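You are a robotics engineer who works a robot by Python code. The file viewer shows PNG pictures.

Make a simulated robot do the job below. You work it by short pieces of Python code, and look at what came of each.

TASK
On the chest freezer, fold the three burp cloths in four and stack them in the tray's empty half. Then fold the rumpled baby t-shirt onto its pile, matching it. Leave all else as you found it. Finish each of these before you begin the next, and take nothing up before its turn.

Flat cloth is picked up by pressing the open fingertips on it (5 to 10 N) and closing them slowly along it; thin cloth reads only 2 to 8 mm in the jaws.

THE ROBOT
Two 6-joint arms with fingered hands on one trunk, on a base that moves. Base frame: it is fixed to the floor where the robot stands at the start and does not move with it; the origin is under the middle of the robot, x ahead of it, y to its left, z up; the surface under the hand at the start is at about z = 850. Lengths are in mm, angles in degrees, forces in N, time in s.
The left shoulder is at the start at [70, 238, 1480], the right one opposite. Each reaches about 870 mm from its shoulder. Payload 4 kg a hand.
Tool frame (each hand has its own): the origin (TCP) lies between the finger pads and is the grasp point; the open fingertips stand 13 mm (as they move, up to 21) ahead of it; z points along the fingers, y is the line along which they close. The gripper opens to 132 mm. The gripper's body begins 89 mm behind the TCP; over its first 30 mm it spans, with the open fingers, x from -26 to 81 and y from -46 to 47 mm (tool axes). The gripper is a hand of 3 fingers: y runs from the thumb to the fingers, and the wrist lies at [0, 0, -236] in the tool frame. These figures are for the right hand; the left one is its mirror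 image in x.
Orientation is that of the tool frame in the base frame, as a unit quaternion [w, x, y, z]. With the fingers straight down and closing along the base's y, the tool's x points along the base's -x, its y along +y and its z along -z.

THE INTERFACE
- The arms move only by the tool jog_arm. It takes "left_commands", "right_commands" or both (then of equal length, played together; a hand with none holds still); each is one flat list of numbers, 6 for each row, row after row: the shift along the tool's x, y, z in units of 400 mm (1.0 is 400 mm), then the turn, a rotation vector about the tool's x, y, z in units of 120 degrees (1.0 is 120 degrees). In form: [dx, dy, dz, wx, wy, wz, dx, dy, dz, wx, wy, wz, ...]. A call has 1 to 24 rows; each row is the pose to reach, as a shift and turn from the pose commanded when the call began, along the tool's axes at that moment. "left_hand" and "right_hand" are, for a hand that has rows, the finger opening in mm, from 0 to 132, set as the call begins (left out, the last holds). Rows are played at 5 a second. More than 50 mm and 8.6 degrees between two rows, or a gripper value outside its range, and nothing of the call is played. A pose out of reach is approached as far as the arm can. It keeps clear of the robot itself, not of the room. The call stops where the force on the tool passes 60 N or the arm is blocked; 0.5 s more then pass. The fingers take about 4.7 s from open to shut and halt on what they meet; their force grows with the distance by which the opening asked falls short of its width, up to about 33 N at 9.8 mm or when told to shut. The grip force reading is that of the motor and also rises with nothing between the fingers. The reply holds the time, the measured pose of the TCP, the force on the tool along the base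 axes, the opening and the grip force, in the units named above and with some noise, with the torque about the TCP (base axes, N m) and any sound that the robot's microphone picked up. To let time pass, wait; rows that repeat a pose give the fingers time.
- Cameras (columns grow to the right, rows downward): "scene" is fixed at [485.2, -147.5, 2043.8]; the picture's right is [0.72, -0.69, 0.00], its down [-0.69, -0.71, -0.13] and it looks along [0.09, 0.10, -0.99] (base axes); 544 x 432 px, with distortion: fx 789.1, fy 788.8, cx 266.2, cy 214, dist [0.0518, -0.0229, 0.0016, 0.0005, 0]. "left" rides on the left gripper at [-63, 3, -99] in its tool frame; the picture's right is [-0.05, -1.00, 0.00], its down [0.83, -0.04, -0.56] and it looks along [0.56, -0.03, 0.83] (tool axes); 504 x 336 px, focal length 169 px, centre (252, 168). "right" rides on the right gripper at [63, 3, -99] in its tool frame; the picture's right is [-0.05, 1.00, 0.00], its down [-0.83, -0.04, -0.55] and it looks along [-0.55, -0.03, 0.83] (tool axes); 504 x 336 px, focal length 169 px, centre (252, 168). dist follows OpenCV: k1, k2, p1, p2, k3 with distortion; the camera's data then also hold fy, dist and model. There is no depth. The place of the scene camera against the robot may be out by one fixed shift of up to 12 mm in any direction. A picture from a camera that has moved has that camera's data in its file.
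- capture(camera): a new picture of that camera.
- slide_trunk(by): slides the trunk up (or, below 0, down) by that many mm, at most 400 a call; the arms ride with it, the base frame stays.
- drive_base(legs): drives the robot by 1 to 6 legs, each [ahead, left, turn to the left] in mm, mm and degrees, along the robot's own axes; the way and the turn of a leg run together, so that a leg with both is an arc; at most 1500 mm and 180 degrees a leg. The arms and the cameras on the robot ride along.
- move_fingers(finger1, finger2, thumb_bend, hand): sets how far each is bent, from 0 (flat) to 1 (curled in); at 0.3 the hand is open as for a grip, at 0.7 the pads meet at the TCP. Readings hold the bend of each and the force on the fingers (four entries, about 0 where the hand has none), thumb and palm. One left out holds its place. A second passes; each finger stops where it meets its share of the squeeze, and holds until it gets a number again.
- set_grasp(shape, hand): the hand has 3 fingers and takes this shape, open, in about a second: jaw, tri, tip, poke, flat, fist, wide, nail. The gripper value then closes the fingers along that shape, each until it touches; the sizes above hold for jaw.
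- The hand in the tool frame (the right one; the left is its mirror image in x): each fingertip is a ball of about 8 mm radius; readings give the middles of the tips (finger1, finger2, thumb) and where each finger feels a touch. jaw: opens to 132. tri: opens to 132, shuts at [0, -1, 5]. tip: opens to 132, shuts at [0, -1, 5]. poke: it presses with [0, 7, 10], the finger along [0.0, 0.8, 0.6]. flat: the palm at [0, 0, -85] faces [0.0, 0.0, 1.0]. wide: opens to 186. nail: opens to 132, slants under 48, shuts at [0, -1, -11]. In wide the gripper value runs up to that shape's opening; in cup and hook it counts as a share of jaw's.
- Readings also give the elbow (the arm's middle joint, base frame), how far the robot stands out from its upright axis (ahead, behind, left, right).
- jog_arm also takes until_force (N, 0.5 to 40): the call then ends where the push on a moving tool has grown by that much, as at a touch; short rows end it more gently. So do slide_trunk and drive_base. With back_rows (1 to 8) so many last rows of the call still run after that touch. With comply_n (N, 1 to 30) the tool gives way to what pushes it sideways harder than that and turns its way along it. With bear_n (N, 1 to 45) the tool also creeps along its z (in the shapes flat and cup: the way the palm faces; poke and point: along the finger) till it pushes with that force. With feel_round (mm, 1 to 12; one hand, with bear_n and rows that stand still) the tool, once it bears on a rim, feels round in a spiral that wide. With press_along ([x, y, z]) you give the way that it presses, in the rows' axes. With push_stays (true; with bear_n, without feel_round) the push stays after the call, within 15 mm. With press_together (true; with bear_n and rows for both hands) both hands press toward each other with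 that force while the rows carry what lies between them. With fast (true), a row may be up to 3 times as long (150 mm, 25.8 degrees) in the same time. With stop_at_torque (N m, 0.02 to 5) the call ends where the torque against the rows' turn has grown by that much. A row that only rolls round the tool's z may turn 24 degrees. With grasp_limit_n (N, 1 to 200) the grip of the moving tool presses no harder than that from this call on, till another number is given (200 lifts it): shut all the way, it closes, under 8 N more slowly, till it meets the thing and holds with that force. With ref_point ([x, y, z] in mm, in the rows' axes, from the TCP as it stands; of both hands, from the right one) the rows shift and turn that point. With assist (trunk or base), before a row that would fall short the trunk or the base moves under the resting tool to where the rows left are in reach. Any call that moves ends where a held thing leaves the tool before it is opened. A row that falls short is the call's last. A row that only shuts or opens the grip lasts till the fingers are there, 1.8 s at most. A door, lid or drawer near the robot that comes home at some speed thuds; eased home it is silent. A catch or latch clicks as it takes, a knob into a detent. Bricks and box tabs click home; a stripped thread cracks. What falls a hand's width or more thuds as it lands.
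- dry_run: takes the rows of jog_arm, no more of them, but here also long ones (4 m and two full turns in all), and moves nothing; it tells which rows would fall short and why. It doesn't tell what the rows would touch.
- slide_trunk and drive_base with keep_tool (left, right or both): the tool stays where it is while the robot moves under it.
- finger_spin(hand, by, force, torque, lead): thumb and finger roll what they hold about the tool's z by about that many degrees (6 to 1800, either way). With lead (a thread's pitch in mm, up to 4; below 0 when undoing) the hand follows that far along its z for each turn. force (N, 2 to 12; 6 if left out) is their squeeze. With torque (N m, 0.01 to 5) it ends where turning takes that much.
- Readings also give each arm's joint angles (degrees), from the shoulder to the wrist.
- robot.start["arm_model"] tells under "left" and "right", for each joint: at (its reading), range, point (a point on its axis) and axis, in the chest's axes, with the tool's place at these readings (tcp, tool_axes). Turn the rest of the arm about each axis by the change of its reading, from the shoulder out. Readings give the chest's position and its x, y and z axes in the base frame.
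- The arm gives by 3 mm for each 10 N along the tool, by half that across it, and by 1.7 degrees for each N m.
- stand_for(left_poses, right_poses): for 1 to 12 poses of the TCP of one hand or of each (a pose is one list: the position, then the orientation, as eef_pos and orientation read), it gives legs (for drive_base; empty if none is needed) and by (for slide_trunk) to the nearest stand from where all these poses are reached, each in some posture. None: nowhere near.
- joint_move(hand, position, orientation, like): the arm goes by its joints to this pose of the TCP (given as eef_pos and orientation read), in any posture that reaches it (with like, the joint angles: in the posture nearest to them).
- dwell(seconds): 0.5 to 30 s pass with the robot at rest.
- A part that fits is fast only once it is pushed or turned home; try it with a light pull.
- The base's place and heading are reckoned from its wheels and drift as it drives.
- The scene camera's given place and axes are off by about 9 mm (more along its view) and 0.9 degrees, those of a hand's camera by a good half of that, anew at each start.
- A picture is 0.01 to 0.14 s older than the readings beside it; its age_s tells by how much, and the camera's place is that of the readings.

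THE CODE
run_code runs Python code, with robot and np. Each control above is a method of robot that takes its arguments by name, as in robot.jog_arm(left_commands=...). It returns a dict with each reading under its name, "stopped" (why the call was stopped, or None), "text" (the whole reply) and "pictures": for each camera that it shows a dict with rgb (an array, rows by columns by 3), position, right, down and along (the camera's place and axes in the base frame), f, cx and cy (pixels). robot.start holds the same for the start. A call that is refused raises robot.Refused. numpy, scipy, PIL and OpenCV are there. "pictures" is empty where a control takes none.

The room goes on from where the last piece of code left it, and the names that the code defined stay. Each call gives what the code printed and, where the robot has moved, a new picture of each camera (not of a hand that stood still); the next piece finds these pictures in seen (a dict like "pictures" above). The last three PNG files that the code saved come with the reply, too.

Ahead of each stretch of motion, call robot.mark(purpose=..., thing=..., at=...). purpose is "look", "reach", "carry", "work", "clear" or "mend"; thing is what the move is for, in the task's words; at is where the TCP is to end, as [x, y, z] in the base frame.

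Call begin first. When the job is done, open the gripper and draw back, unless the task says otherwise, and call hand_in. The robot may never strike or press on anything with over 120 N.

Request:
begin()

```text
The code runs in /workdir/runs/start0.
time_s: 0.0
left_eef_pos: [552.9, 213.3, 1079.2]
left_orientation: [0.0, 0.0, 1.0, 0.0]
left_ft_force: [0.0, 0.0, 0.0]
left_torque: [0.0, 0.0, 0.0]
left_gripper_width: 131.9
left_gripper_force: 0.0
left_shape: jaw
left_bend: [0.3, 0.3, 0.3]
left_finger forces: [0.0, 0.0, 0.0, 0.0, 0.1, 0.0]
left_fingertips: [[-12.0, 73.9, 4.8], [11.0, 73.9, 5.0], [0.1, -74.9, 3.9]]
left_joint angles: [28.7, -3.8, 0.0, 85.8, -3.6, -114.4, 90.3]
left_elbow: [250.0, 217.0, 1214.0]
right_eef_pos: [514.3, -207.8, 1010.4]
right_orientation: [0.0, 0.0, 1.0, 0.0]
right_ft_force: [0.0, 0.0, 0.0]
right_torque: [0.0, 0.0, 0.0]
right_gripper_width: 131.9
right_gripper_force: 0.0
right_shape: jaw
right_bend: [0.3, 0.3, 0.3]
right_finger forces: [0.0, 0.0, 0.0, 0.1, 0.0, 0.0]
right_fingertips: [[11.5, 73.9, 4.5], [-12.0, 73.7, 5.2], [-0.3, -74.5, 3.8]]
right_joint angles: [18.6, -4.7, 0.0, 88.1, -4.7, -106.5, -89.8]
right_elbow: [200.0, -211.0, 1187.0]
trunk travel left (down, up): [-926.0, 14.0]
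robot x, y, heading: [1.5, 1.9, 0.2]
stands out: [640.0, 240.0, 300.0, 300.0]
chest position: [4.1, -0.0, 1479.6]
chest axes: [[1.0, 0.0, -0.0028], [0.0, 1.0, 0.0], [0.0028, 0.0, 1.0]]
at 0 s; pictures: scene, right, left
```

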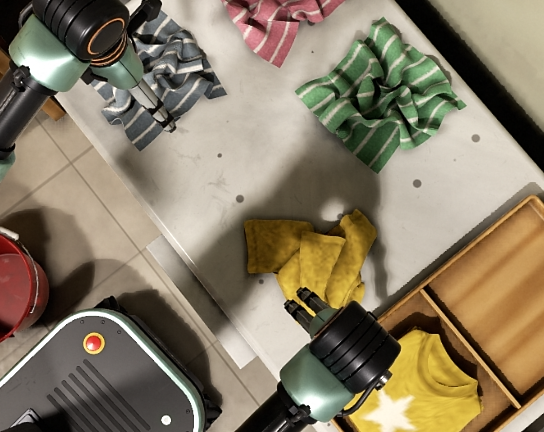

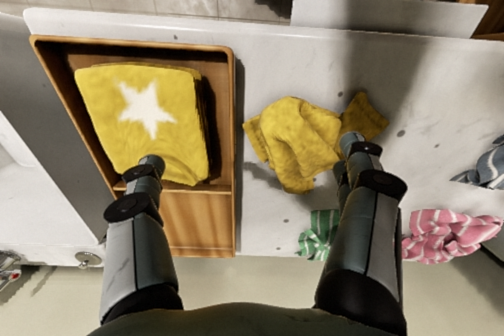

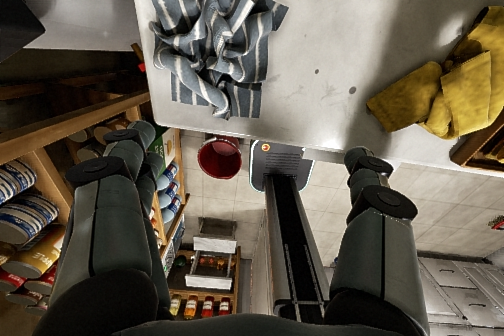

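```python
import numpy as np, cv2, json
from PIL import Image
S=robot.start
print(S.keys())
for k,v in S['pictures'].items():
    print(k,{a:(b if a!='rgb' else b.shape) for a,b in v.items()})
print(S['arm_model'])
print(S['text'] if 'text' in S else '')
def up(img,s=3):
    return cv2.resize(img,None,fx=s,fy=s,interpolation=cv2.INTER_CUBIC)
for k,v in S['pictures'].items():
    Image.fromarray(up(v['rgb'],3)).save(f'{k}_0.png')
```

```text
dict_keys(['stopped', 'text', 'time_s', 'left_eef_pos', 'left_orientation', 'left_ft_force', 'left_torque', 'left_gripper_width', 'left_gripper_force', 'left_shape', 'left_bend', 'left_finger forces', 'left_fingertips', 'left_joint angles', 'left_elbow', 'right_eef_pos', 'right_orientation', 'right_ft_force', 'right_torque', 'right_gripper_width', 'right_gripper_force', 'right_shape', 'right_bend', 'right_finger forces', 'right_fingertips', 'right_joint angles', 'right_elbow', 'trunk travel left (down, up)', 'robot x, y, heading', 'stands out', 'chest position', 'chest axes', 'pictures', 'arm_model'])
scene {'position': array([ 485.2, -147.5, 2043.8]), 'right': array([ 0.7194, -0.6946,  0.    ]), 'down': array([-0.6885, -0.713 , -0.1331]), 'along': array([ 0.0924,  0.0957, -0.9911]), 'f': 789.1, 'cx': 266.2, 'cy': 214.0, 'fy': 788.8, 'dist': array([ 0.0518, -0.0229,  0.0016,  0.0005,  0.    ]), 'model': 'radial', 'age_s': 0.129, 'rgb': (432, 544, 3)}
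right {'position': array([ 451.4, -204.2, 1109.3]), 'right': array([0.0539, 0.9986, 0.0011]), 'down': array([ 0.8314, -0.0455,  0.5538]), 'along': array([ 0.5531, -0.0288, -0.8327]), 'f': 169.0, 'cx': 252.0, 'cy': 168.0, 'age_s': 0.123, 'rgb': (336, 504, 3)}
left {'position': array([ 614.6,  216.9, 1178.9]), 'right': array([ 0.0499, -0.9987, -0.0011]), 'down': array([-0.8297, -0.0421,  0.5565]), 'along': array([-0.5559, -0.0269, -0.8308]), 'f': 169.0, 'cx': 252.0, 'cy': 168.0, 'age_s': 0.108, 'rgb': (336, 504, 3)}
{'left': {'at': [28.72, -3.76, 0.0, 85.76, -3.63, -114.37, 90.31], 'range': [[-66.0, 170.0], [-23.0, 147.0], [0.0, 0.0], [2.0, 144.0], [-164.0, 164.0], [-115.0, 115.0], [-172.0, 172.0]], 'point': [[65.9, 167.8, 0.6], [65.9, 237.6, 0.6], [112.2, 231.3, -83.4], [246.6, 216.6, -265.0], [350.8, 214.2, -250.0], [545.7, 213.1, -160.6], [546.0, 213.2, -215.6]], 'axis': [[0.0, -1.0, 0.0], [0.8756, 0.0, 0.483], [0.0, 0.0, 0.0], [-0.0317, -0.9979, 0.0574], [-0.9088, 0.0049, -0.4171], [-0.0052, -1.0, -0.0002], [-0.0049, -0.0002, 1.0]], 'slides': [False, False, False, False, False, False, False], 'tcp': [546.9, 213.2, -396.9], 'tool_axes': [[-1.0, -0.0002, -0.0049], [-0.0002, 1.0, 0.0002], [0.0049, 0.0002, -1.0]]}, 'right': {'at': [18.57, -4.72, 0.0, 88.06, -4.66, -106.51, -89.85], 'range': [[-66.0, 170.0], [-23.0, 147.0], [0.0, 0.0], [2.0, 144.0], [-164.0, 164.0], [-115.0, 115.0], [-172.0, 172.0]], 'point': [[65.9, -167.9, 0.6], [65.9, -237.7, 0.6], [96.7, -229.8, -90.1], [196.8, -211.3, -292.3], [302.1, -208.6, -291.7], [507.4, -208.0, -229.6], [507.7, -207.9, -284.6]], 'axis': [[0.0, -1.0, 0.0], [-0.947, 0.0, -0.3212], [0.0, 0.0, 0.0], [0.0265, -0.9966, -0.078], [0.9573, 0.0028, 0.2891], [0.003, -1.0, -0.0003], [0.0051, 0.0003, -1.0]], 'slides': [False, False, False, False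, False, False, False], 'tcp': [508.6, -207.9, -466.0], 'tool_axes': [[-1.0, -0.0003, -0.0051], [-0.0003, 1.0, 0.0003], [0.0051, 0.0003, -1.0]]}}
time_s: 0.0
left_eef_pos: [552.9, 213.3, 1079.2]
left_orientation: [0.0, 0.0, 1.0, 0.0]
left_ft_force: [0.0, 0.0, 0.0]
left_torque: [0.0, 0.0, 0.0]
left_gripper_width: 131.9
left_gripper_force: 0.0
left_shape: jaw
left_bend: [0.3, 0.3, 0.3]
left_finger forces: [0.0, 0.0, 0.0, 0.0, 0.1, 0.0]
left_fingertips: [[-12.0, 73.9, 4.8], [11.0, 73.9, 5.0], [0.1, -74.9, 3.9]]
left_joint angles: [28.7, -3.8, 0.0, 85.8, -3.6, -114.4, 90.3]
left_elbow: [250.0, 217.0, 1214.0]
right_eef_pos: [514.3, -207.8, 1010.4]
right_orientation: [0.0, 0.0, 1.0, 0.0]
right_ft_force: [0.0, 0.0, 0.0]
right_torque: [0.0, 0.0, 0.0]
right_gripper_width: 131.9
right_gripper_force: 0.0
right_shape: jaw
right_bend: [0.3, 0.3, 0.3]
right_finger forces: [0.0, 0.0, 0.0, 0.1, 0.0, 0.0]
right_fingertips: [[11.5, 73.9, 4.5], [-12.0, 73.7, 5.2], [-0.3, -74.5, 3.8]]
right_joint angles: [18.6, -4.7, 0.0, 88.1, -4.7, -106.5, -89.8]
right_elbow: [200.0, -211.0, 1187.0]
trunk travel left (down, up): [-926.0, 14.0]
robot x, y, heading: [1.5, 1.9, 0.2]
stands out: [640.0, 240.0, 300.0, 300.0]
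chest position: [4.1, -0.0, 1479.6]
chest axes: [[1.0, 0.0, -0.0028], [0.0, 1.0, 0.0], [0.0028, 0.0, 1.0]]
at 0 s; pictures: scene_0.png, right_0.png, left_0.png
```

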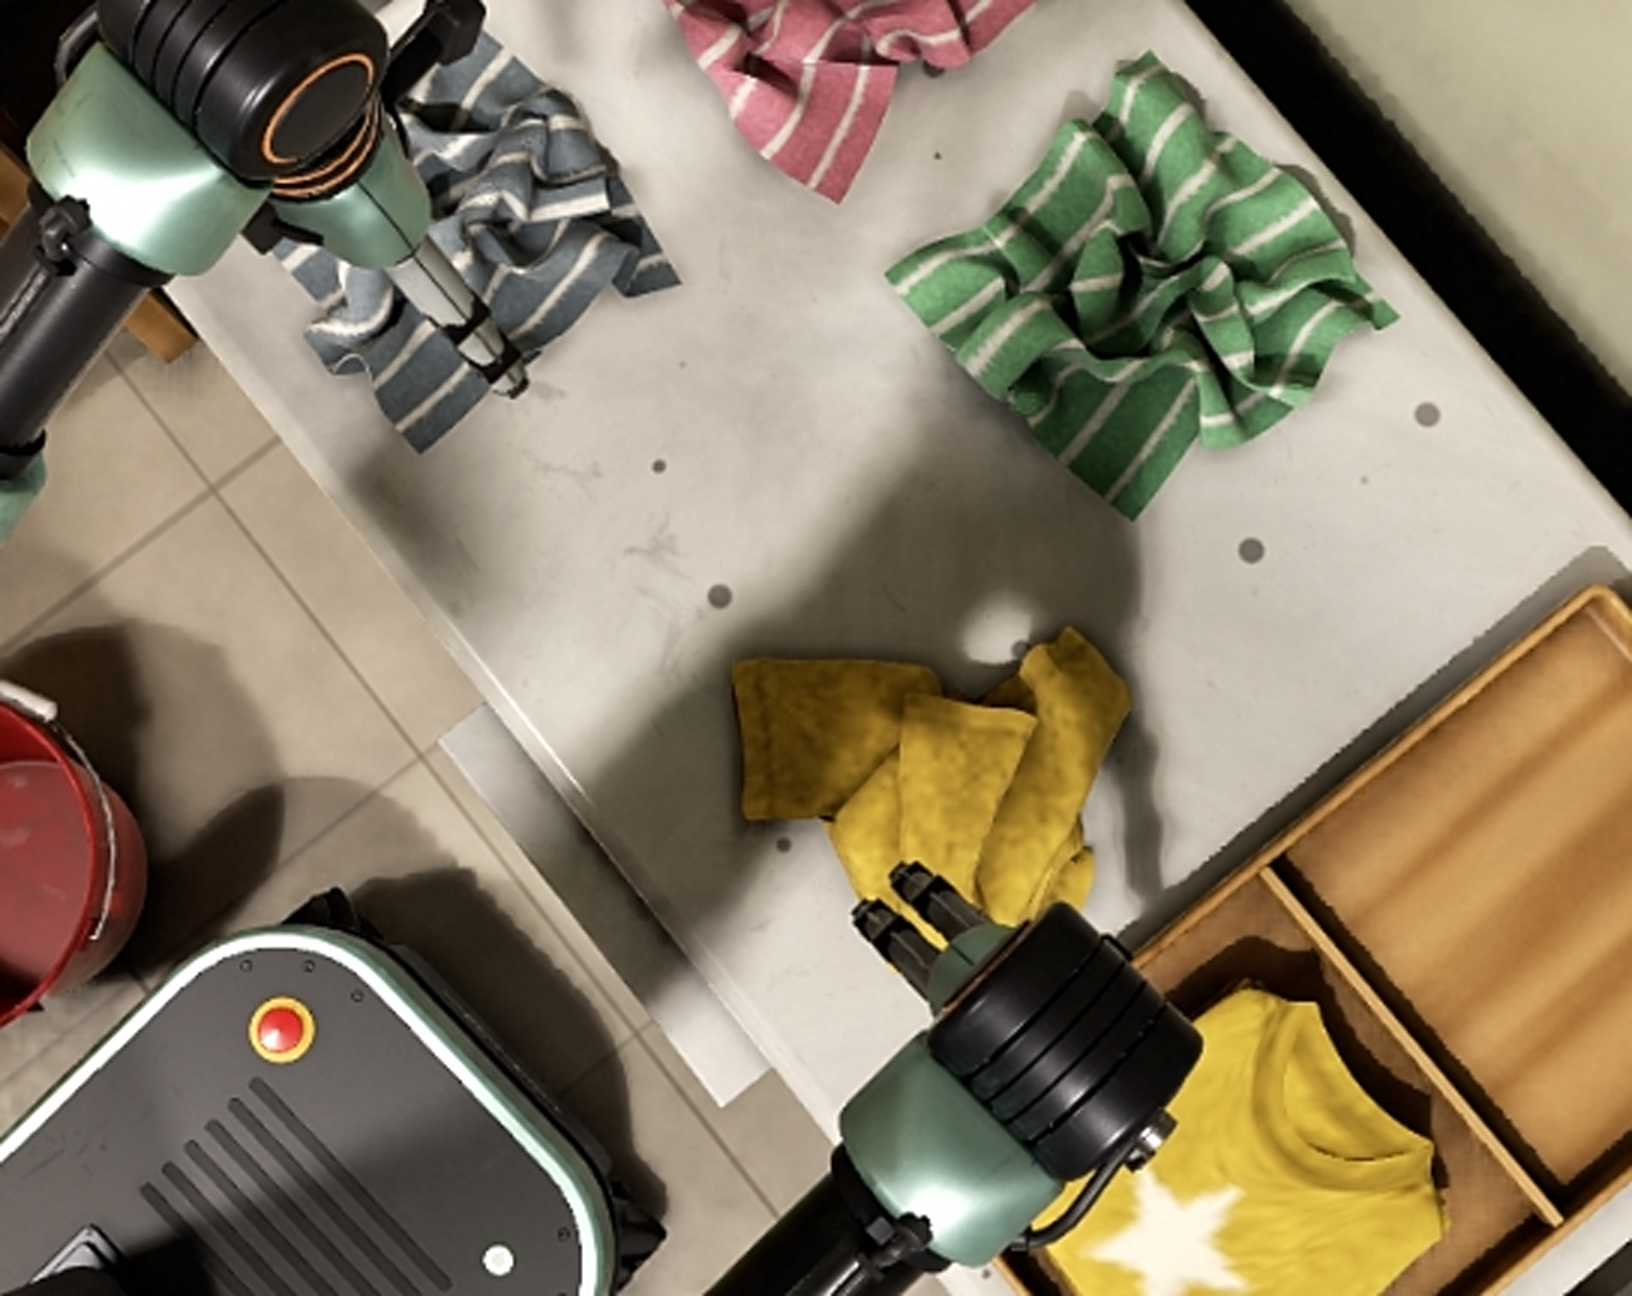

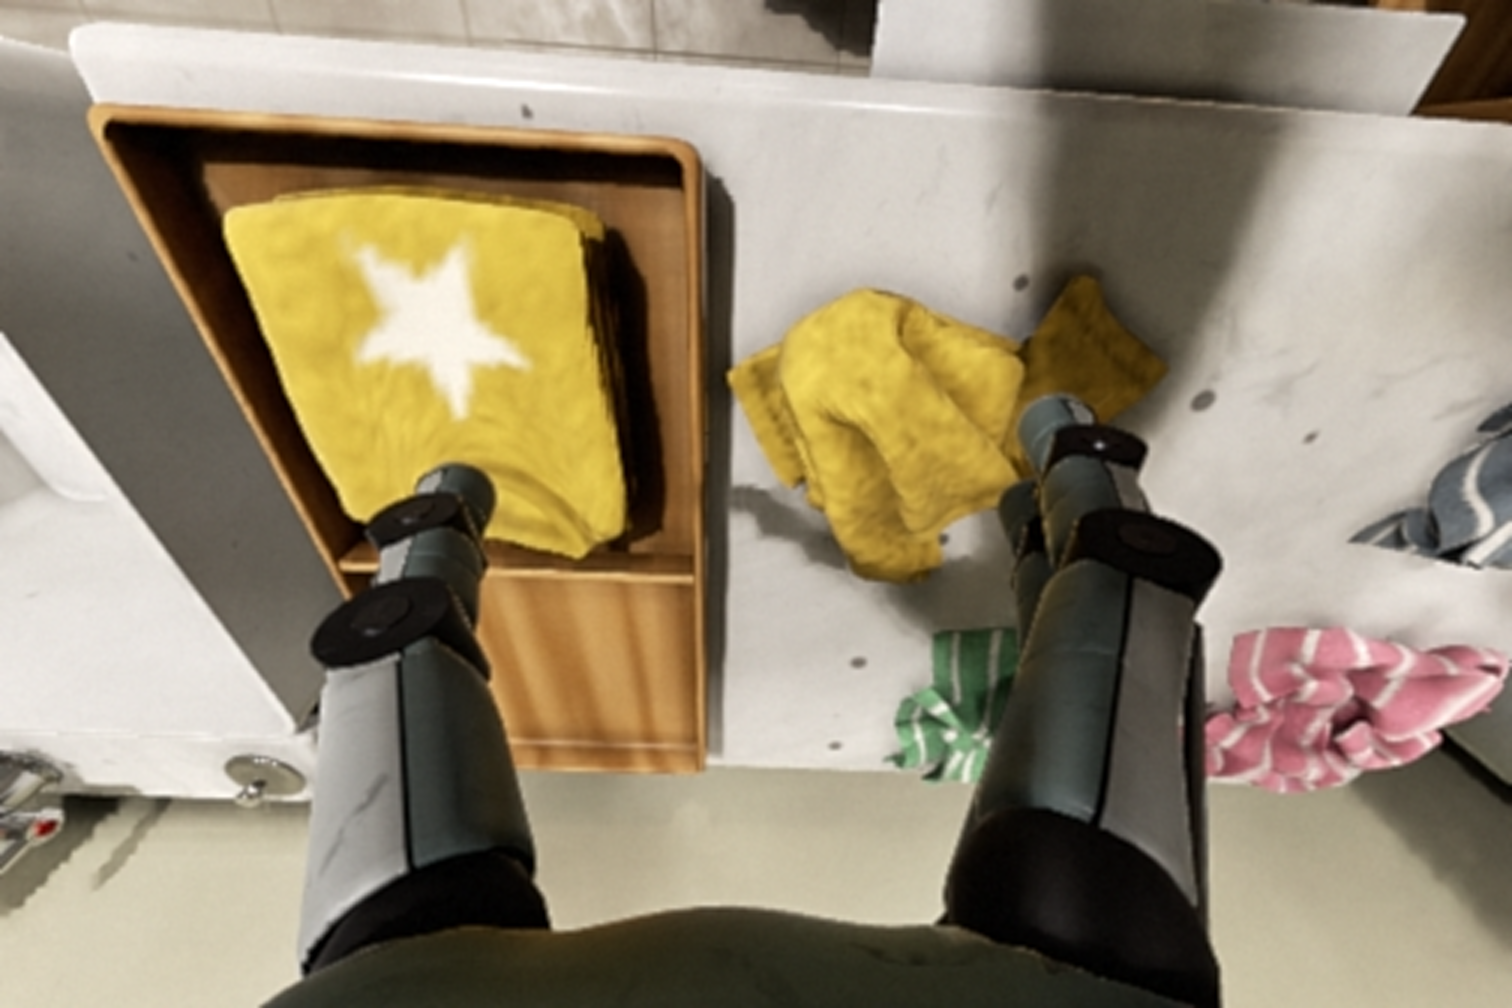

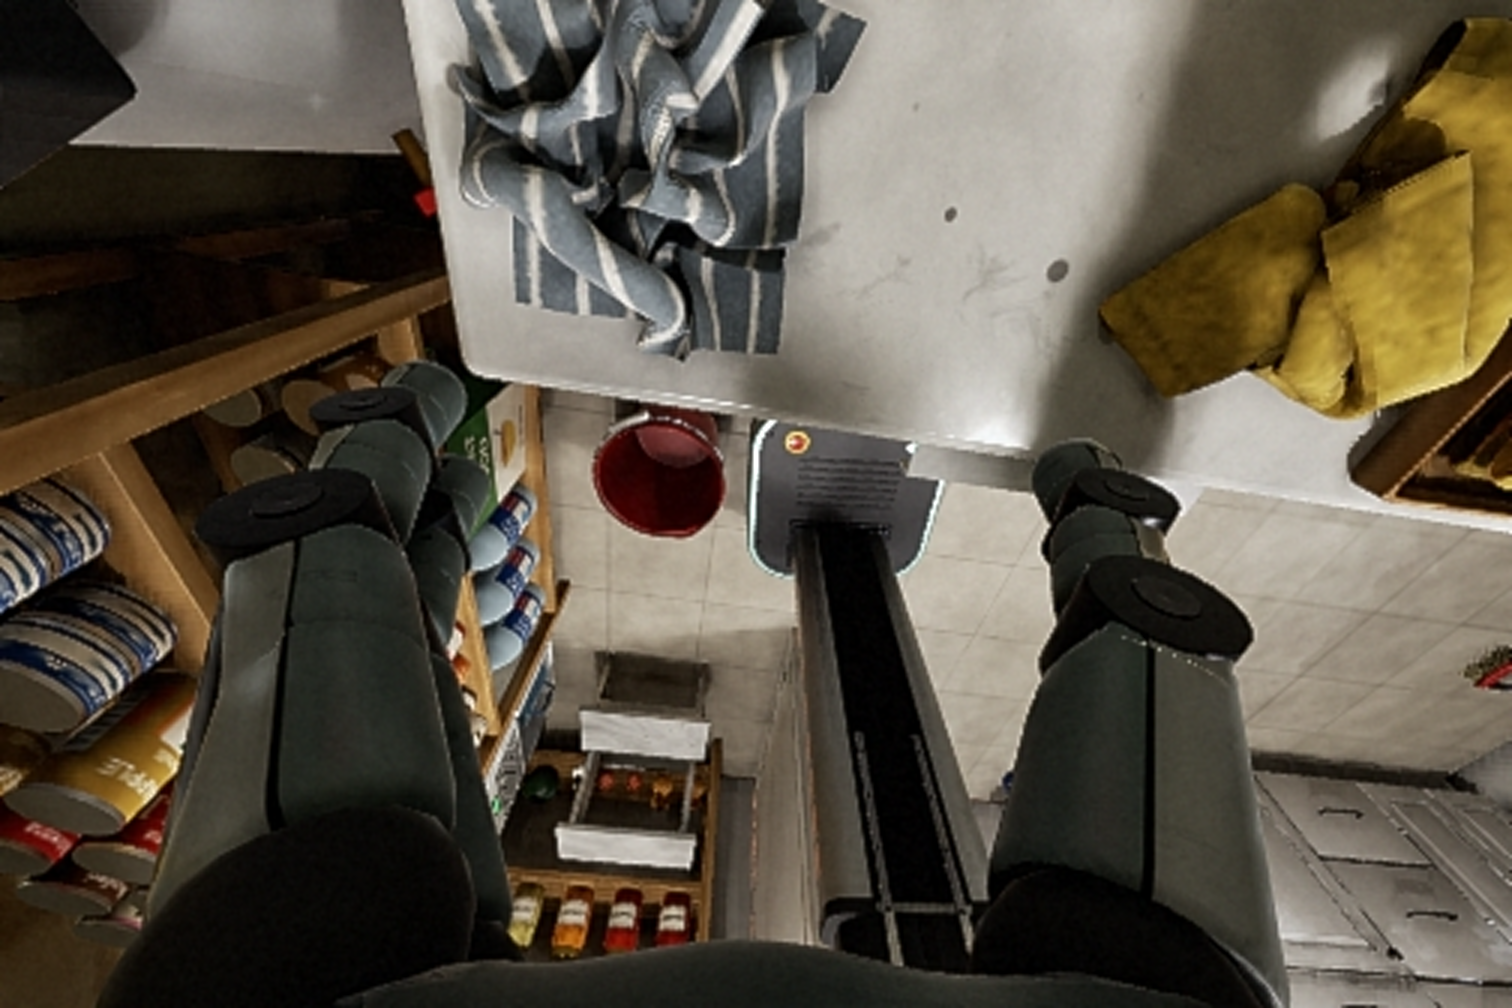

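```python
from scipy.spatial.transform import Rotation as Rot
def proj(cam,P):
    P=np.asarray(P,float); d=P-cam['position']
    x=d@cam['right']; y=d@cam['down']; z=d@cam['along']
    z=np.where(z<1e-3,1e-3,z)
    x=x/z;y=y/z
    if 'dist' in cam and cam['dist'] is not None:
        k1,k2,p1,p2,k3=cam['dist']; r2=x*x+y*y
        rad=1+k1*r2+k2*r2*r2+k3*r2**3
        x,y=x*rad+2*p1*x*y+p2*(r2+2*x*x), y*rad+p1*(r2+2*y*y)+2*p2*x*y
    return np.stack([cam['f']*x+cam['cx'],cam.get('fy',cam['f'])*y+cam['cy']],-1)
def ray(cam,u,v):
    x=(u-cam['cx'])/cam['f']; y=(v-cam['cy'])/cam.get('fy',cam['f'])
    if 'dist' in cam and cam['dist'] is not None:
        K=np.array([[cam['f'],0,cam['cx']],[0,cam.get('fy',cam['f']),cam['cy']],[0,0,1]])
        x,y=cv2.undistortPoints(np.array([[[u,v]]],float),K,np.array(cam['dist']))[0,0]
    d=x*cam['right']+y*cam['down']+cam['along']
    return d/np.linalg.norm(d)
def bp(cam,u,v,z=850):
    d=ray(cam,u,v); t=(z-cam['position'][2])/d[2]
    return cam['position']+t*d
def tri(obs):
    A=np.zeros((3,3));b=np.zeros(3)
    for cam,u,v in obs:
        d=ray(cam,u,v);M=np.eye(3)-np.outer(d,d);A+=M;b+=M@cam['position']
    P=np.linalg.solve(A,b)
    return P,[float(np.linalg.norm(np.cross(P-c['position'],ray(c,u,v)))) for c,u,v in obs]
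def ortho(cam,xr=(300,1050),yr=(-600,550),z=850,s=1.2,grid=50,name=None):
    # up = +x, left=+y
    xs=np.arange(xr[1],xr[0],-1/s); ys=np.arange(yr[1],yr[0],-1/s)
    X,Y=np.meshgrid(xs,ys,indexing='ij')
    P=np.stack([X,Y,np.full_like(X,z)],-1)
    uv=proj(cam,P).astype(np.float32)
    im=cv2.remap(cam['rgb'],uv[...,0],uv[...,1],cv2.INTER_CUBIC)
    im=np.ascontiguousarray(im)
    if grid:
        ov=im.copy()
        for x in range(int(np.ceil(xr[0]/grid))*grid,int(xr[1])+1,grid):
            r=int((xr[1]-x)*s); cv2.line(ov,(0,r),(im.shape[1],r),(0,255,255),1)
        for y in range(int(np.ceil(yr[0]/grid))*grid,int(yr[1])+1,grid):
            c=int((yr[1]-y)*s); cv2.line(ov,(c,0),(c,im.shape[0]),(0,255,255),1)
        im=cv2.addWeighted(im,0.72,ov,0.28,0)
        for x in range(int(np.ceil(xr[0]/grid))*grid,int(xr[1])+1,grid):
            r=int((xr[1]-x)*s); cv2.putText(im,str(x),(2,r-2),0,0.45,(255,0,0),1)
        for y in range(int(np.ceil(yr[0]/grid))*grid,int(yr[1])+1,grid):
            c=int((yr[1]-y)*s); cv2.putText(im,str(y),(c+2,12),0,0.45,(255,0,0),1)
    if name: Image.fromarray(im).save(name)
    return im
P0=S['pictures']
ortho(P0['scene'],name='o_scene.png')
ortho(P0['left'],name='o_left.png')
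ortho(P0['right'],name='o_right.png');
```

```text
at 0 s; pictures: o_scene.png, o_left.png, o_right.png
```

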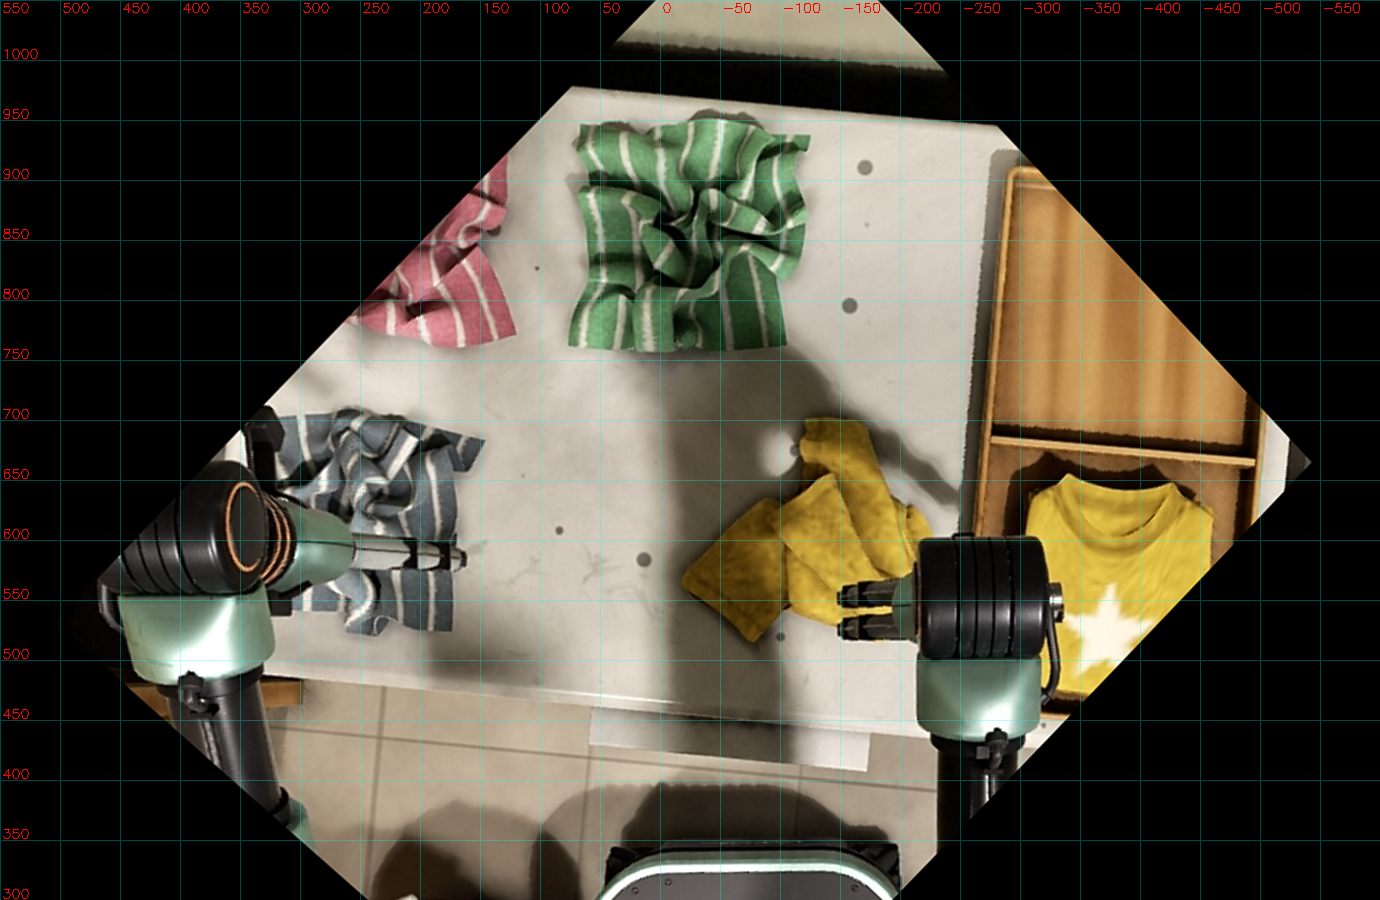

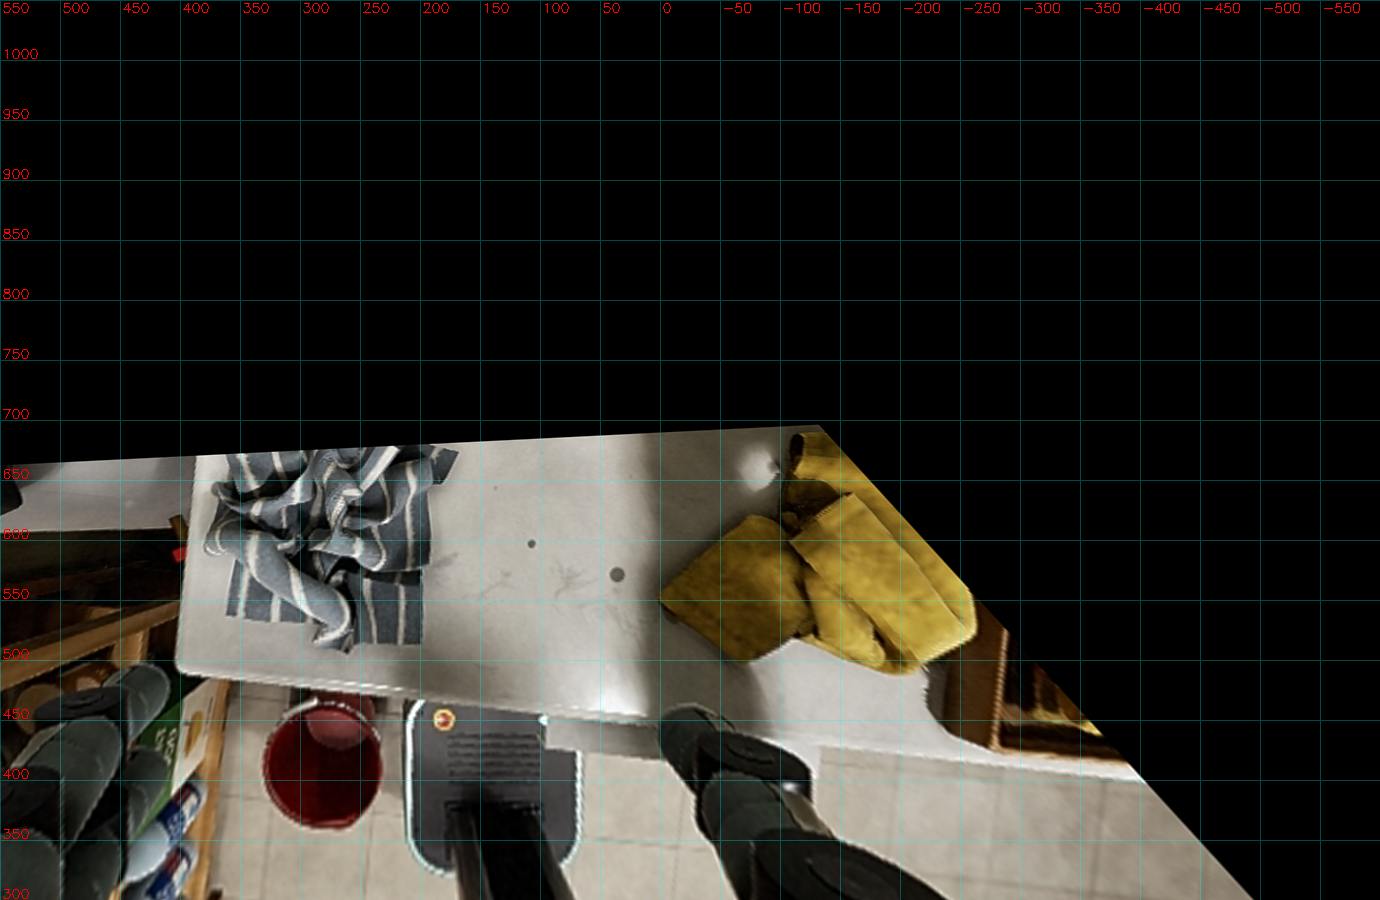

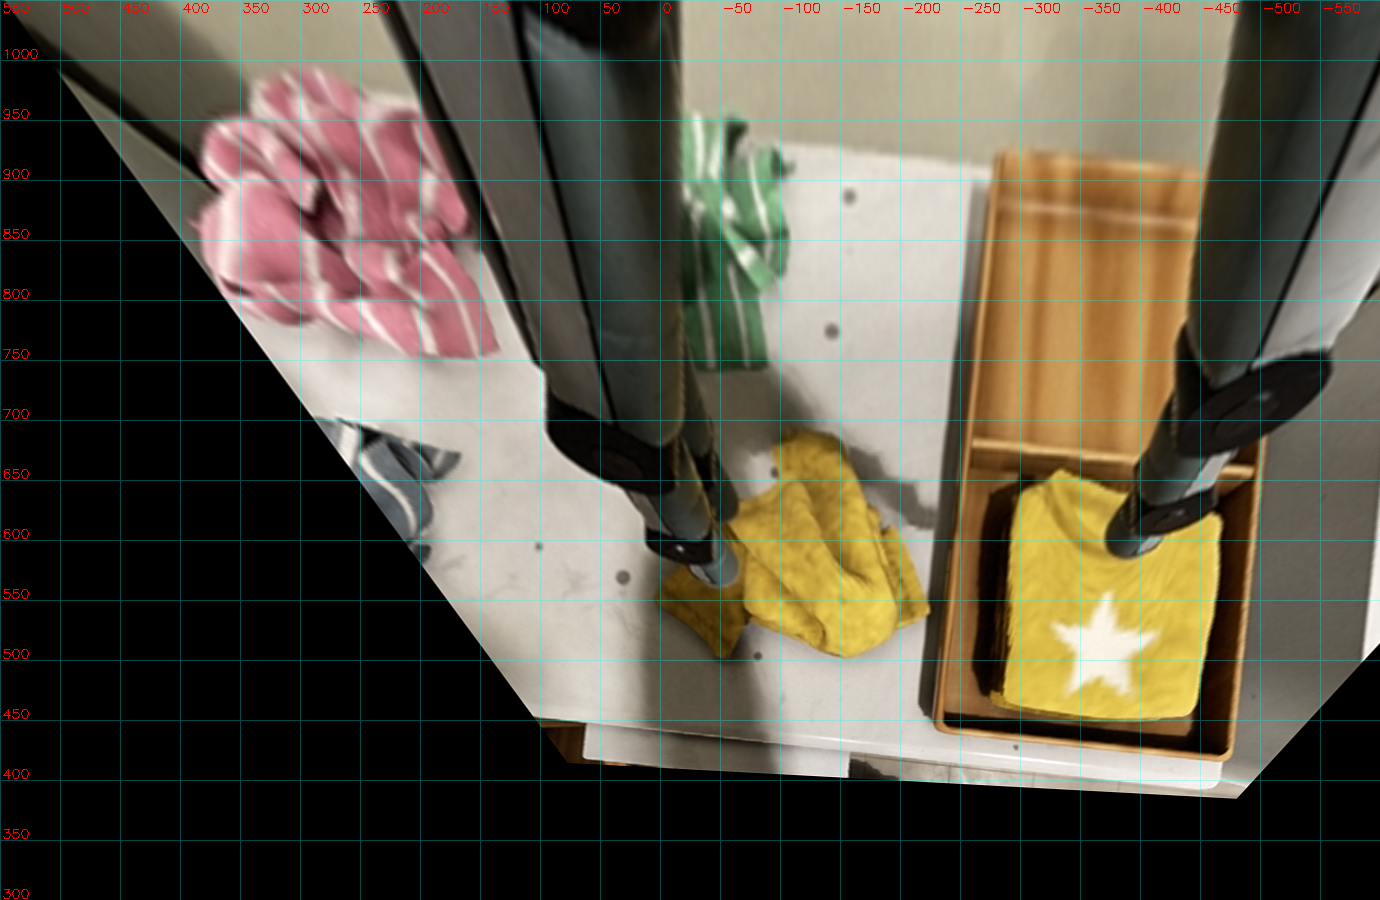

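```python
from scipy.optimize import least_squares
AM=S['arm_model']
def fk_chest(h,q,full=False):
    m=AM[h]; R=np.eye(3); t=np.zeros(3); pts=[];axs=[]
    for i in range(7):
        p=np.array(m['point'][i]); a=np.array(m['axis'][i])
        pts.append(R@p+t); axs.append(R@a)
        if np.linalg.norm(a)<0.5: continue
        Ri=Rot.from_rotvec(a/np.linalg.norm(a)*np.radians(q[i]-m['at'][i])).as_matrix()
        t=R@(p-Ri@p)+t; R=R@Ri
    P=R@np.array(m['tcp'])+t; Rt=R@np.array(m['tool_axes']).T
    return (P,Rt,np.array(pts),np.array(axs)) if full else (P,Rt)
IDX=[0,1,3,4,5,6]
def ik(h,P,R,chest,q0=None,it=60):
    # chest=(x,y,z,heading)
    Rc=Rot.from_euler('z',chest[3],degrees=True).as_matrix()
    Pc=Rc.T@(np.array(P,float)-np.array(chest[:3])); Rt=Rc.T@R
    q=np.array(AM[h]['at'] if q0 is None else q0,float)
    lim=np.array(AM[h]['range'])
    for k in range(it):
        p,r,pts,axs=fk_chest(h,q,True)
        e=np.r_[Pc-p,250*Rot.from_matrix(Rt@r.T).as_rotvec()]
        if np.linalg.norm(e)<0.05: break
        J=np.array([np.r_[np.cross(axs[i],p-pts[i]),250*axs[i]] for i in IDX]).T
        dq=np.linalg.solve(J.T@J+100*np.eye(6),J.T@e)
        dq=np.degrees(dq); dq*=min(1,25/max(1e-9,np.abs(dq).max()))
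        q[IDX]+=dq
    marg=np.minimum(q-lim[:,0],lim[:,1]-q)[IDX].min()
    return q,float(np.linalg.norm(e)),float(marg)
def Rq(q): return Rot.from_quat([q[1],q[2],q[3],q[0]]).as_matrix()
def qR(R):
    q=Rot.from_matrix(R).as_quat(); return [q[3],q[0],q[1],q[2]]
R0=Rq([0,0,1,0])
def Rz(a): return Rot.from_euler('z',a,degrees=True).as_matrix()
def Ry(a): return Rot.from_euler('y',a,degrees=True).as_matrix()
def Rx(a): return Rot.from_euler('x',a,degrees=True).as_matrix()
print(ik('left',S['left_eef_pos'],R0,(4,0,1479.6,0)))
print('bucket',tri([(P0['scene'],-5,285),(P0['left'],219.5,159.5)]))
print('estop',tri([(P0['scene'],94,343),(P0['left'],266,147)]))
for z in (250,300):
  print([bp(P0['scene'],u,v,z).round() for u,v in [(48,292),(35,258),(5,230),(30,322)]])
for z in (100,200,300):
  print('base',z,[bp(P0['scene'],u,v,z).round() for u,v in [(110,296),(60,325),(221,412),(170,345),(0,380)]])
print('handle',tri([(P0['scene'],146.5,247),(P0['right'],488,5)]),tri([(P0['scene'],241,368.5),(P0['right'],293,-3)]))
print('corner',bp(P0['left'],158,123),bp(P0['right'],25,10))
```

```text
(array([  29.0643841 ,   -3.67219479,    0.        ,   84.54319667,
         -3.49525603, -113.7800976 ,   90.3801394 ]), 0.0002890152888081367, 1.2199023988269175)
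bucket (array([110.35601114, 347.36272446, 332.36211823]), [34.559579027255985, 34.55957902725612])
estop (array([163.36781711,  96.92252438, 251.10888658]), [16.3036209377877, 16.30362093778778])
[array([175., 240., 250.]), array([206., 318., 250.]), array([199., 412., 250.]), array([102., 218., 250.])]
[array([184., 229., 300.]), array([213., 305., 300.]), array([207., 397., 300.]), array([113., 208., 300.])]
base 100 [array([251., 160., 100.]), array([117., 193., 100.]), array([ 256., -229.,  100.]), array([276., -28., 100.]), array([-72., 195., 100.])]
base 200 [array([263., 144., 200.]), array([136., 175., 200.]), array([ 268., -225.,  200.]), array([287., -34., 200.]), array([-43., 177., 200.])]
base 300 [array([275., 128., 300.]), array([155., 158., 300.]), array([ 280., -220.,  300.]), array([297., -41., 300.]), array([-15., 160., 300.])]
handle (array([425.36489098,  55.63823537, 857.99192981]), [5.910286731714428, 5.910286731714348]) (array([ 414.51854082, -170.55584316,  926.27658961]), [0.8641459498730053, 0.86414594987295])
corner [492.66072129 398.36556718 850.        ] [ 394.51539319 -458.82871316  850.        ]
at 0 s; pictures: none, as the robot has not moved
```

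```python
def Rtool(h,yaw,tilt=0,cam='in'):
    # closing axis along heading 'yaw'; tilt>0: fingers point inward (toward the other hand). cam in/out = camera side
    s=1 if h=='right' else -1
    base=Rz(-90)@R0 if cam=='in' else Rz(90)@R0   # tool y along +x (in) or -x (out)
    return Rz(yaw)@Rx(s*tilt)@base
print(Rtool('right',0,20).round(2)); print(Rtool('left',0,20).round(2))
def ikb(h,P,R,chest):
    best=None
    for q7 in (0,120,-120):
        q0=np.array([30,0,0,70,0,-90,q7],float)
        q,e,m=ik(h,P,R,chest,q0)
        q[6]=(q[6]+180)%360-180
        lim=np.array(AM[h]['range']); m=np.minimum(q-lim[:,0],lim[:,1]-q)[IDX].min()
        sc=m if e<1 else -100-e
        if best is None or sc>best[0]: best=(sc,q)
        if e<1: break
    return best
for ch in [(130,0,0),(120,-30,15),(90,-70,25),(70,-120,35)]:
  for cz in (1480,1380,1280):
    out=[]
    for name,h,P in [('bR','right',(528,215,863)),('bL','left',(550,347,863)),('gR','right',(757,-73,863)),('gL','left',(757,78,863)),('pR','right',(772,150,863)),('pL','left',(800,345,863))]:
        ok=[t for t in range(-30,61,10) if ikb(h,P,Rtool(h,0,t),(ch[0],ch[1],cz,ch[2]))[0]>1]
        out.append(f'{name}:{(min(ok),max(ok)) if ok else None}')
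    print(ch,cz,*out)
```

```text
[[-0.    1.    0.  ]
 [ 0.94  0.    0.34]
 [ 0.34  0.   -0.94]]
[[-0.    1.    0.  ]
 [ 0.94  0.   -0.34]
 [-0.34 -0.   -0.94]]
(130, 0, 0) 1480 bR:None bL:(-30, 40) gR:None gL:None pR:None pL:None
(130, 0, 0) 1380 bR:None bL:(-30, 60) gR:(20, 20) gL:(20, 20) pR:None pL:None
(130, 0, 0) 1280 bR:None bL:(-30, 60) gR:(-10, 60) gL:(-10, 60) pR:None pL:(-20, 0)
(120, -30, 15) 1480 bR:(50, 60) bL:(-30, 20) gR:None gL:None pR:None pL:None
(120, -30, 15) 1380 bR:None bL:(-30, 40) gR:(-10, 50) gL:None pR:None pL:None
(120, -30, 15) 1280 bR:None bL:(-30, 60) gR:(-30, 60) gL:None pR:(30, 60) pL:None
(90, -70, 25) 1480 bR:(30, 60) bL:None gR:None gL:None pR:None pL:None
(90, -70, 25) 1380 bR:(50, 60) bL:(-30, 20) gR:(-10, 50) gL:None pR:None pL:None
(90, -70, 25) 1280 bR:(60, 60) bL:(-30, 30) gR:(-30, 60) gL:None pR:(30, 60) pL:None
(70, -120, 35) 1480 bR:(20, 60) bL:None gR:None gL:None pR:None pL:None
(70, -120, 35) 1380 bR:(20, 60) bL:None gR:(-10, 60) gL:None pR:None pL:None
(70, -120, 35) 1280 bR:(40, 60) bL:(-20, 0) gR:(-30, 60) gL:None pR:(30, 60) pL:None
at 0 s; pictures: none, as the robot has not moved
```

```python
def Rtool(h,yaw=0,tilt=0,lean=0,cam='in'):
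    s=1 if h=='right' else -1
    base=Rz(-90)@R0 if cam=='in' else Rz(90)@R0
    if h=='left': base=Rz(-90)@R0 if cam=='in' else Rz(90)@R0
    return Rz(yaw)@Ry(-lean)@Rx(s*tilt)@base
import time
t0=time.time()
for cz in (1480,1400,1330):
    print('chest z',cz,' right hand z=863: min tilt by (x rows, y cols)',list(range(-200,101,50)))
    for x in range(400,701,50):
        row=[]
        for y in range(-200,101,50):
            ok=None
            for t in range(0,61,10):
                if ikb('right',(x,y,863),Rtool('right',0,t),(4,0,cz,0))[0]>2: ok=t;break
            row.append(ok)
        print(x,row)
print(time.time()-t0)
```

```text
chest z 1480  right hand z=863: min tilt by (x rows, y cols) [-200, -150, -100, -50, 0, 50, 100]
400 [0, 0, 0, 20, 30, 40, 50]
450 [0, 0, 0, 10, 20, 30, 40]
500 [0, 0, 0, 0, 10, 20, 30]
550 [0, 0, 0, 10, None, None, None]
600 [None, None, None, None, None, None, None]
650 [None, None, None, None, None, None, None]
700 [None, None, None, None, None, None, None]
chest z 1400  right hand z=863: min tilt by (x rows, y cols) [-200, -150, -100, -50, 0, 50, 100]
400 [0, 0, 10, 20, 30, 50, 60]
450 [0, 0, 10, 20, 30, 40, 50]
500 [0, 0, 0, 10, 20, 30, 40]
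550 [0, 0, 0, 0, 20, 30, 40]
600 [0, 0, 0, 0, 20, None, None]
650 [None, None, None, None, None, None, None]
700 [None, None, None, None, None, None, None]
chest z 1330  right hand z=863: min tilt by (x rows, y cols) [-200, -150, -100, -50, 0, 50, 100]
400 [0, 10, 20, 30, 40, 50, None]
450 [0, 0, 10, 20, 40, 50, 60]
500 [0, 0, 10, 20, 30, 40, 50]
550 [0, 0, 0, 10, 20, 30, 40]
600 [0, 0, 0, 0, 10, 20, 40]
650 [0, 0, 0, 20, None, None, None]
700 [None, None, None, None, None, None, None]
20.64527916908264
at 0 s; pictures: none, as the robot has not moved
```

```python
def spot(cam,u,v,r=6):
    g=cam['rgb'].astype(float).mean(2)
    u0,v0=int(round(u)),int(round(v))
    p=g[v0-r:v0+r+1,u0-r:u0+r+1]
    bg=np.median(np.r_[p[0],p[-1],p[:,0],p[:,-1]])
    w=np.clip(bg-p-0.35*(bg-p.min()),0,None)
    yy,xx=np.mgrid[-r:r+1,-r:r+1]
    return np.array([u0+(w*xx).sum()/w.sum(),v0+(w*yy).sum()/w.sum()])
sp_scene={'a':(240,199),'b':(219.5,155),'c':(417,183.5),'d':(476,138),'e':(261,281.5),'f':(312.5,52),'g':(455,160),'h':(227.5,121.5)}
sp_left={'a':(352.5,90),'b':(317,71),'h':(305.5,35)}
sp_right={'a':(401,133),'b':(437,146),'c':(286,221),'d':(278,248.5),'e':(340,94)}
for nm,cam,d in (('scene',P0['scene'],sp_scene),('left',P0['left'],sp_left),('right',P0['right'],sp_right)):
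    for k in d:
        d[k]=spot(cam,*d[k],r=6 if k in 'acd' else 4)
        print(nm,k,d[k].round(1),bp(cam,*d[k]).round(1))
ortho(P0['left'],xr=(470,720),yr=(130,420),s=4,grid=20,name='a.png')
ortho(P0['scene'],xr=(485,735),yr=(110,400),s=4,grid=20,name='b.png');
```

```text
scene a [239.5 198.7] [583.5  13.1 850. ]
scene b [219.2 155. ] [608.3  84.2 850. ]
scene c [416.6 183.1] [ 795.5 -157.8  850. ]
scene d [475.3 137.9] [ 910.5 -170.7  850. ]
scene e [259.9 280.4] [519.4 -98.3 850. ]
scene f [312.1  51.6] [826.7 102.7 850. ]
scene g [454.4 159.6] [ 863.1 -172.2  850. ]
scene h [227.1 121.2] [653.8 114.3 850. ]
left a [352.3  90.1] [571.2  35.5 850. ]
left b [316.3  71.1] [597.1 107.5 850. ]
left h [304.8  35.2] [643.5 137.5 850. ]
right a [400.2 132.8] [568.4  30.3 850. ]
right b [436.4 145.4] [594.8 101.3 850. ]
right c [285.7 220.4] [ 773.8 -142.8  850. ]
right d [277.9 248.2] [ 886.5 -157.5  850. ]
right e [341.4  94.3] [504.4 -78.8 850. ]
at 0 s; pictures: a.png, b.png
```

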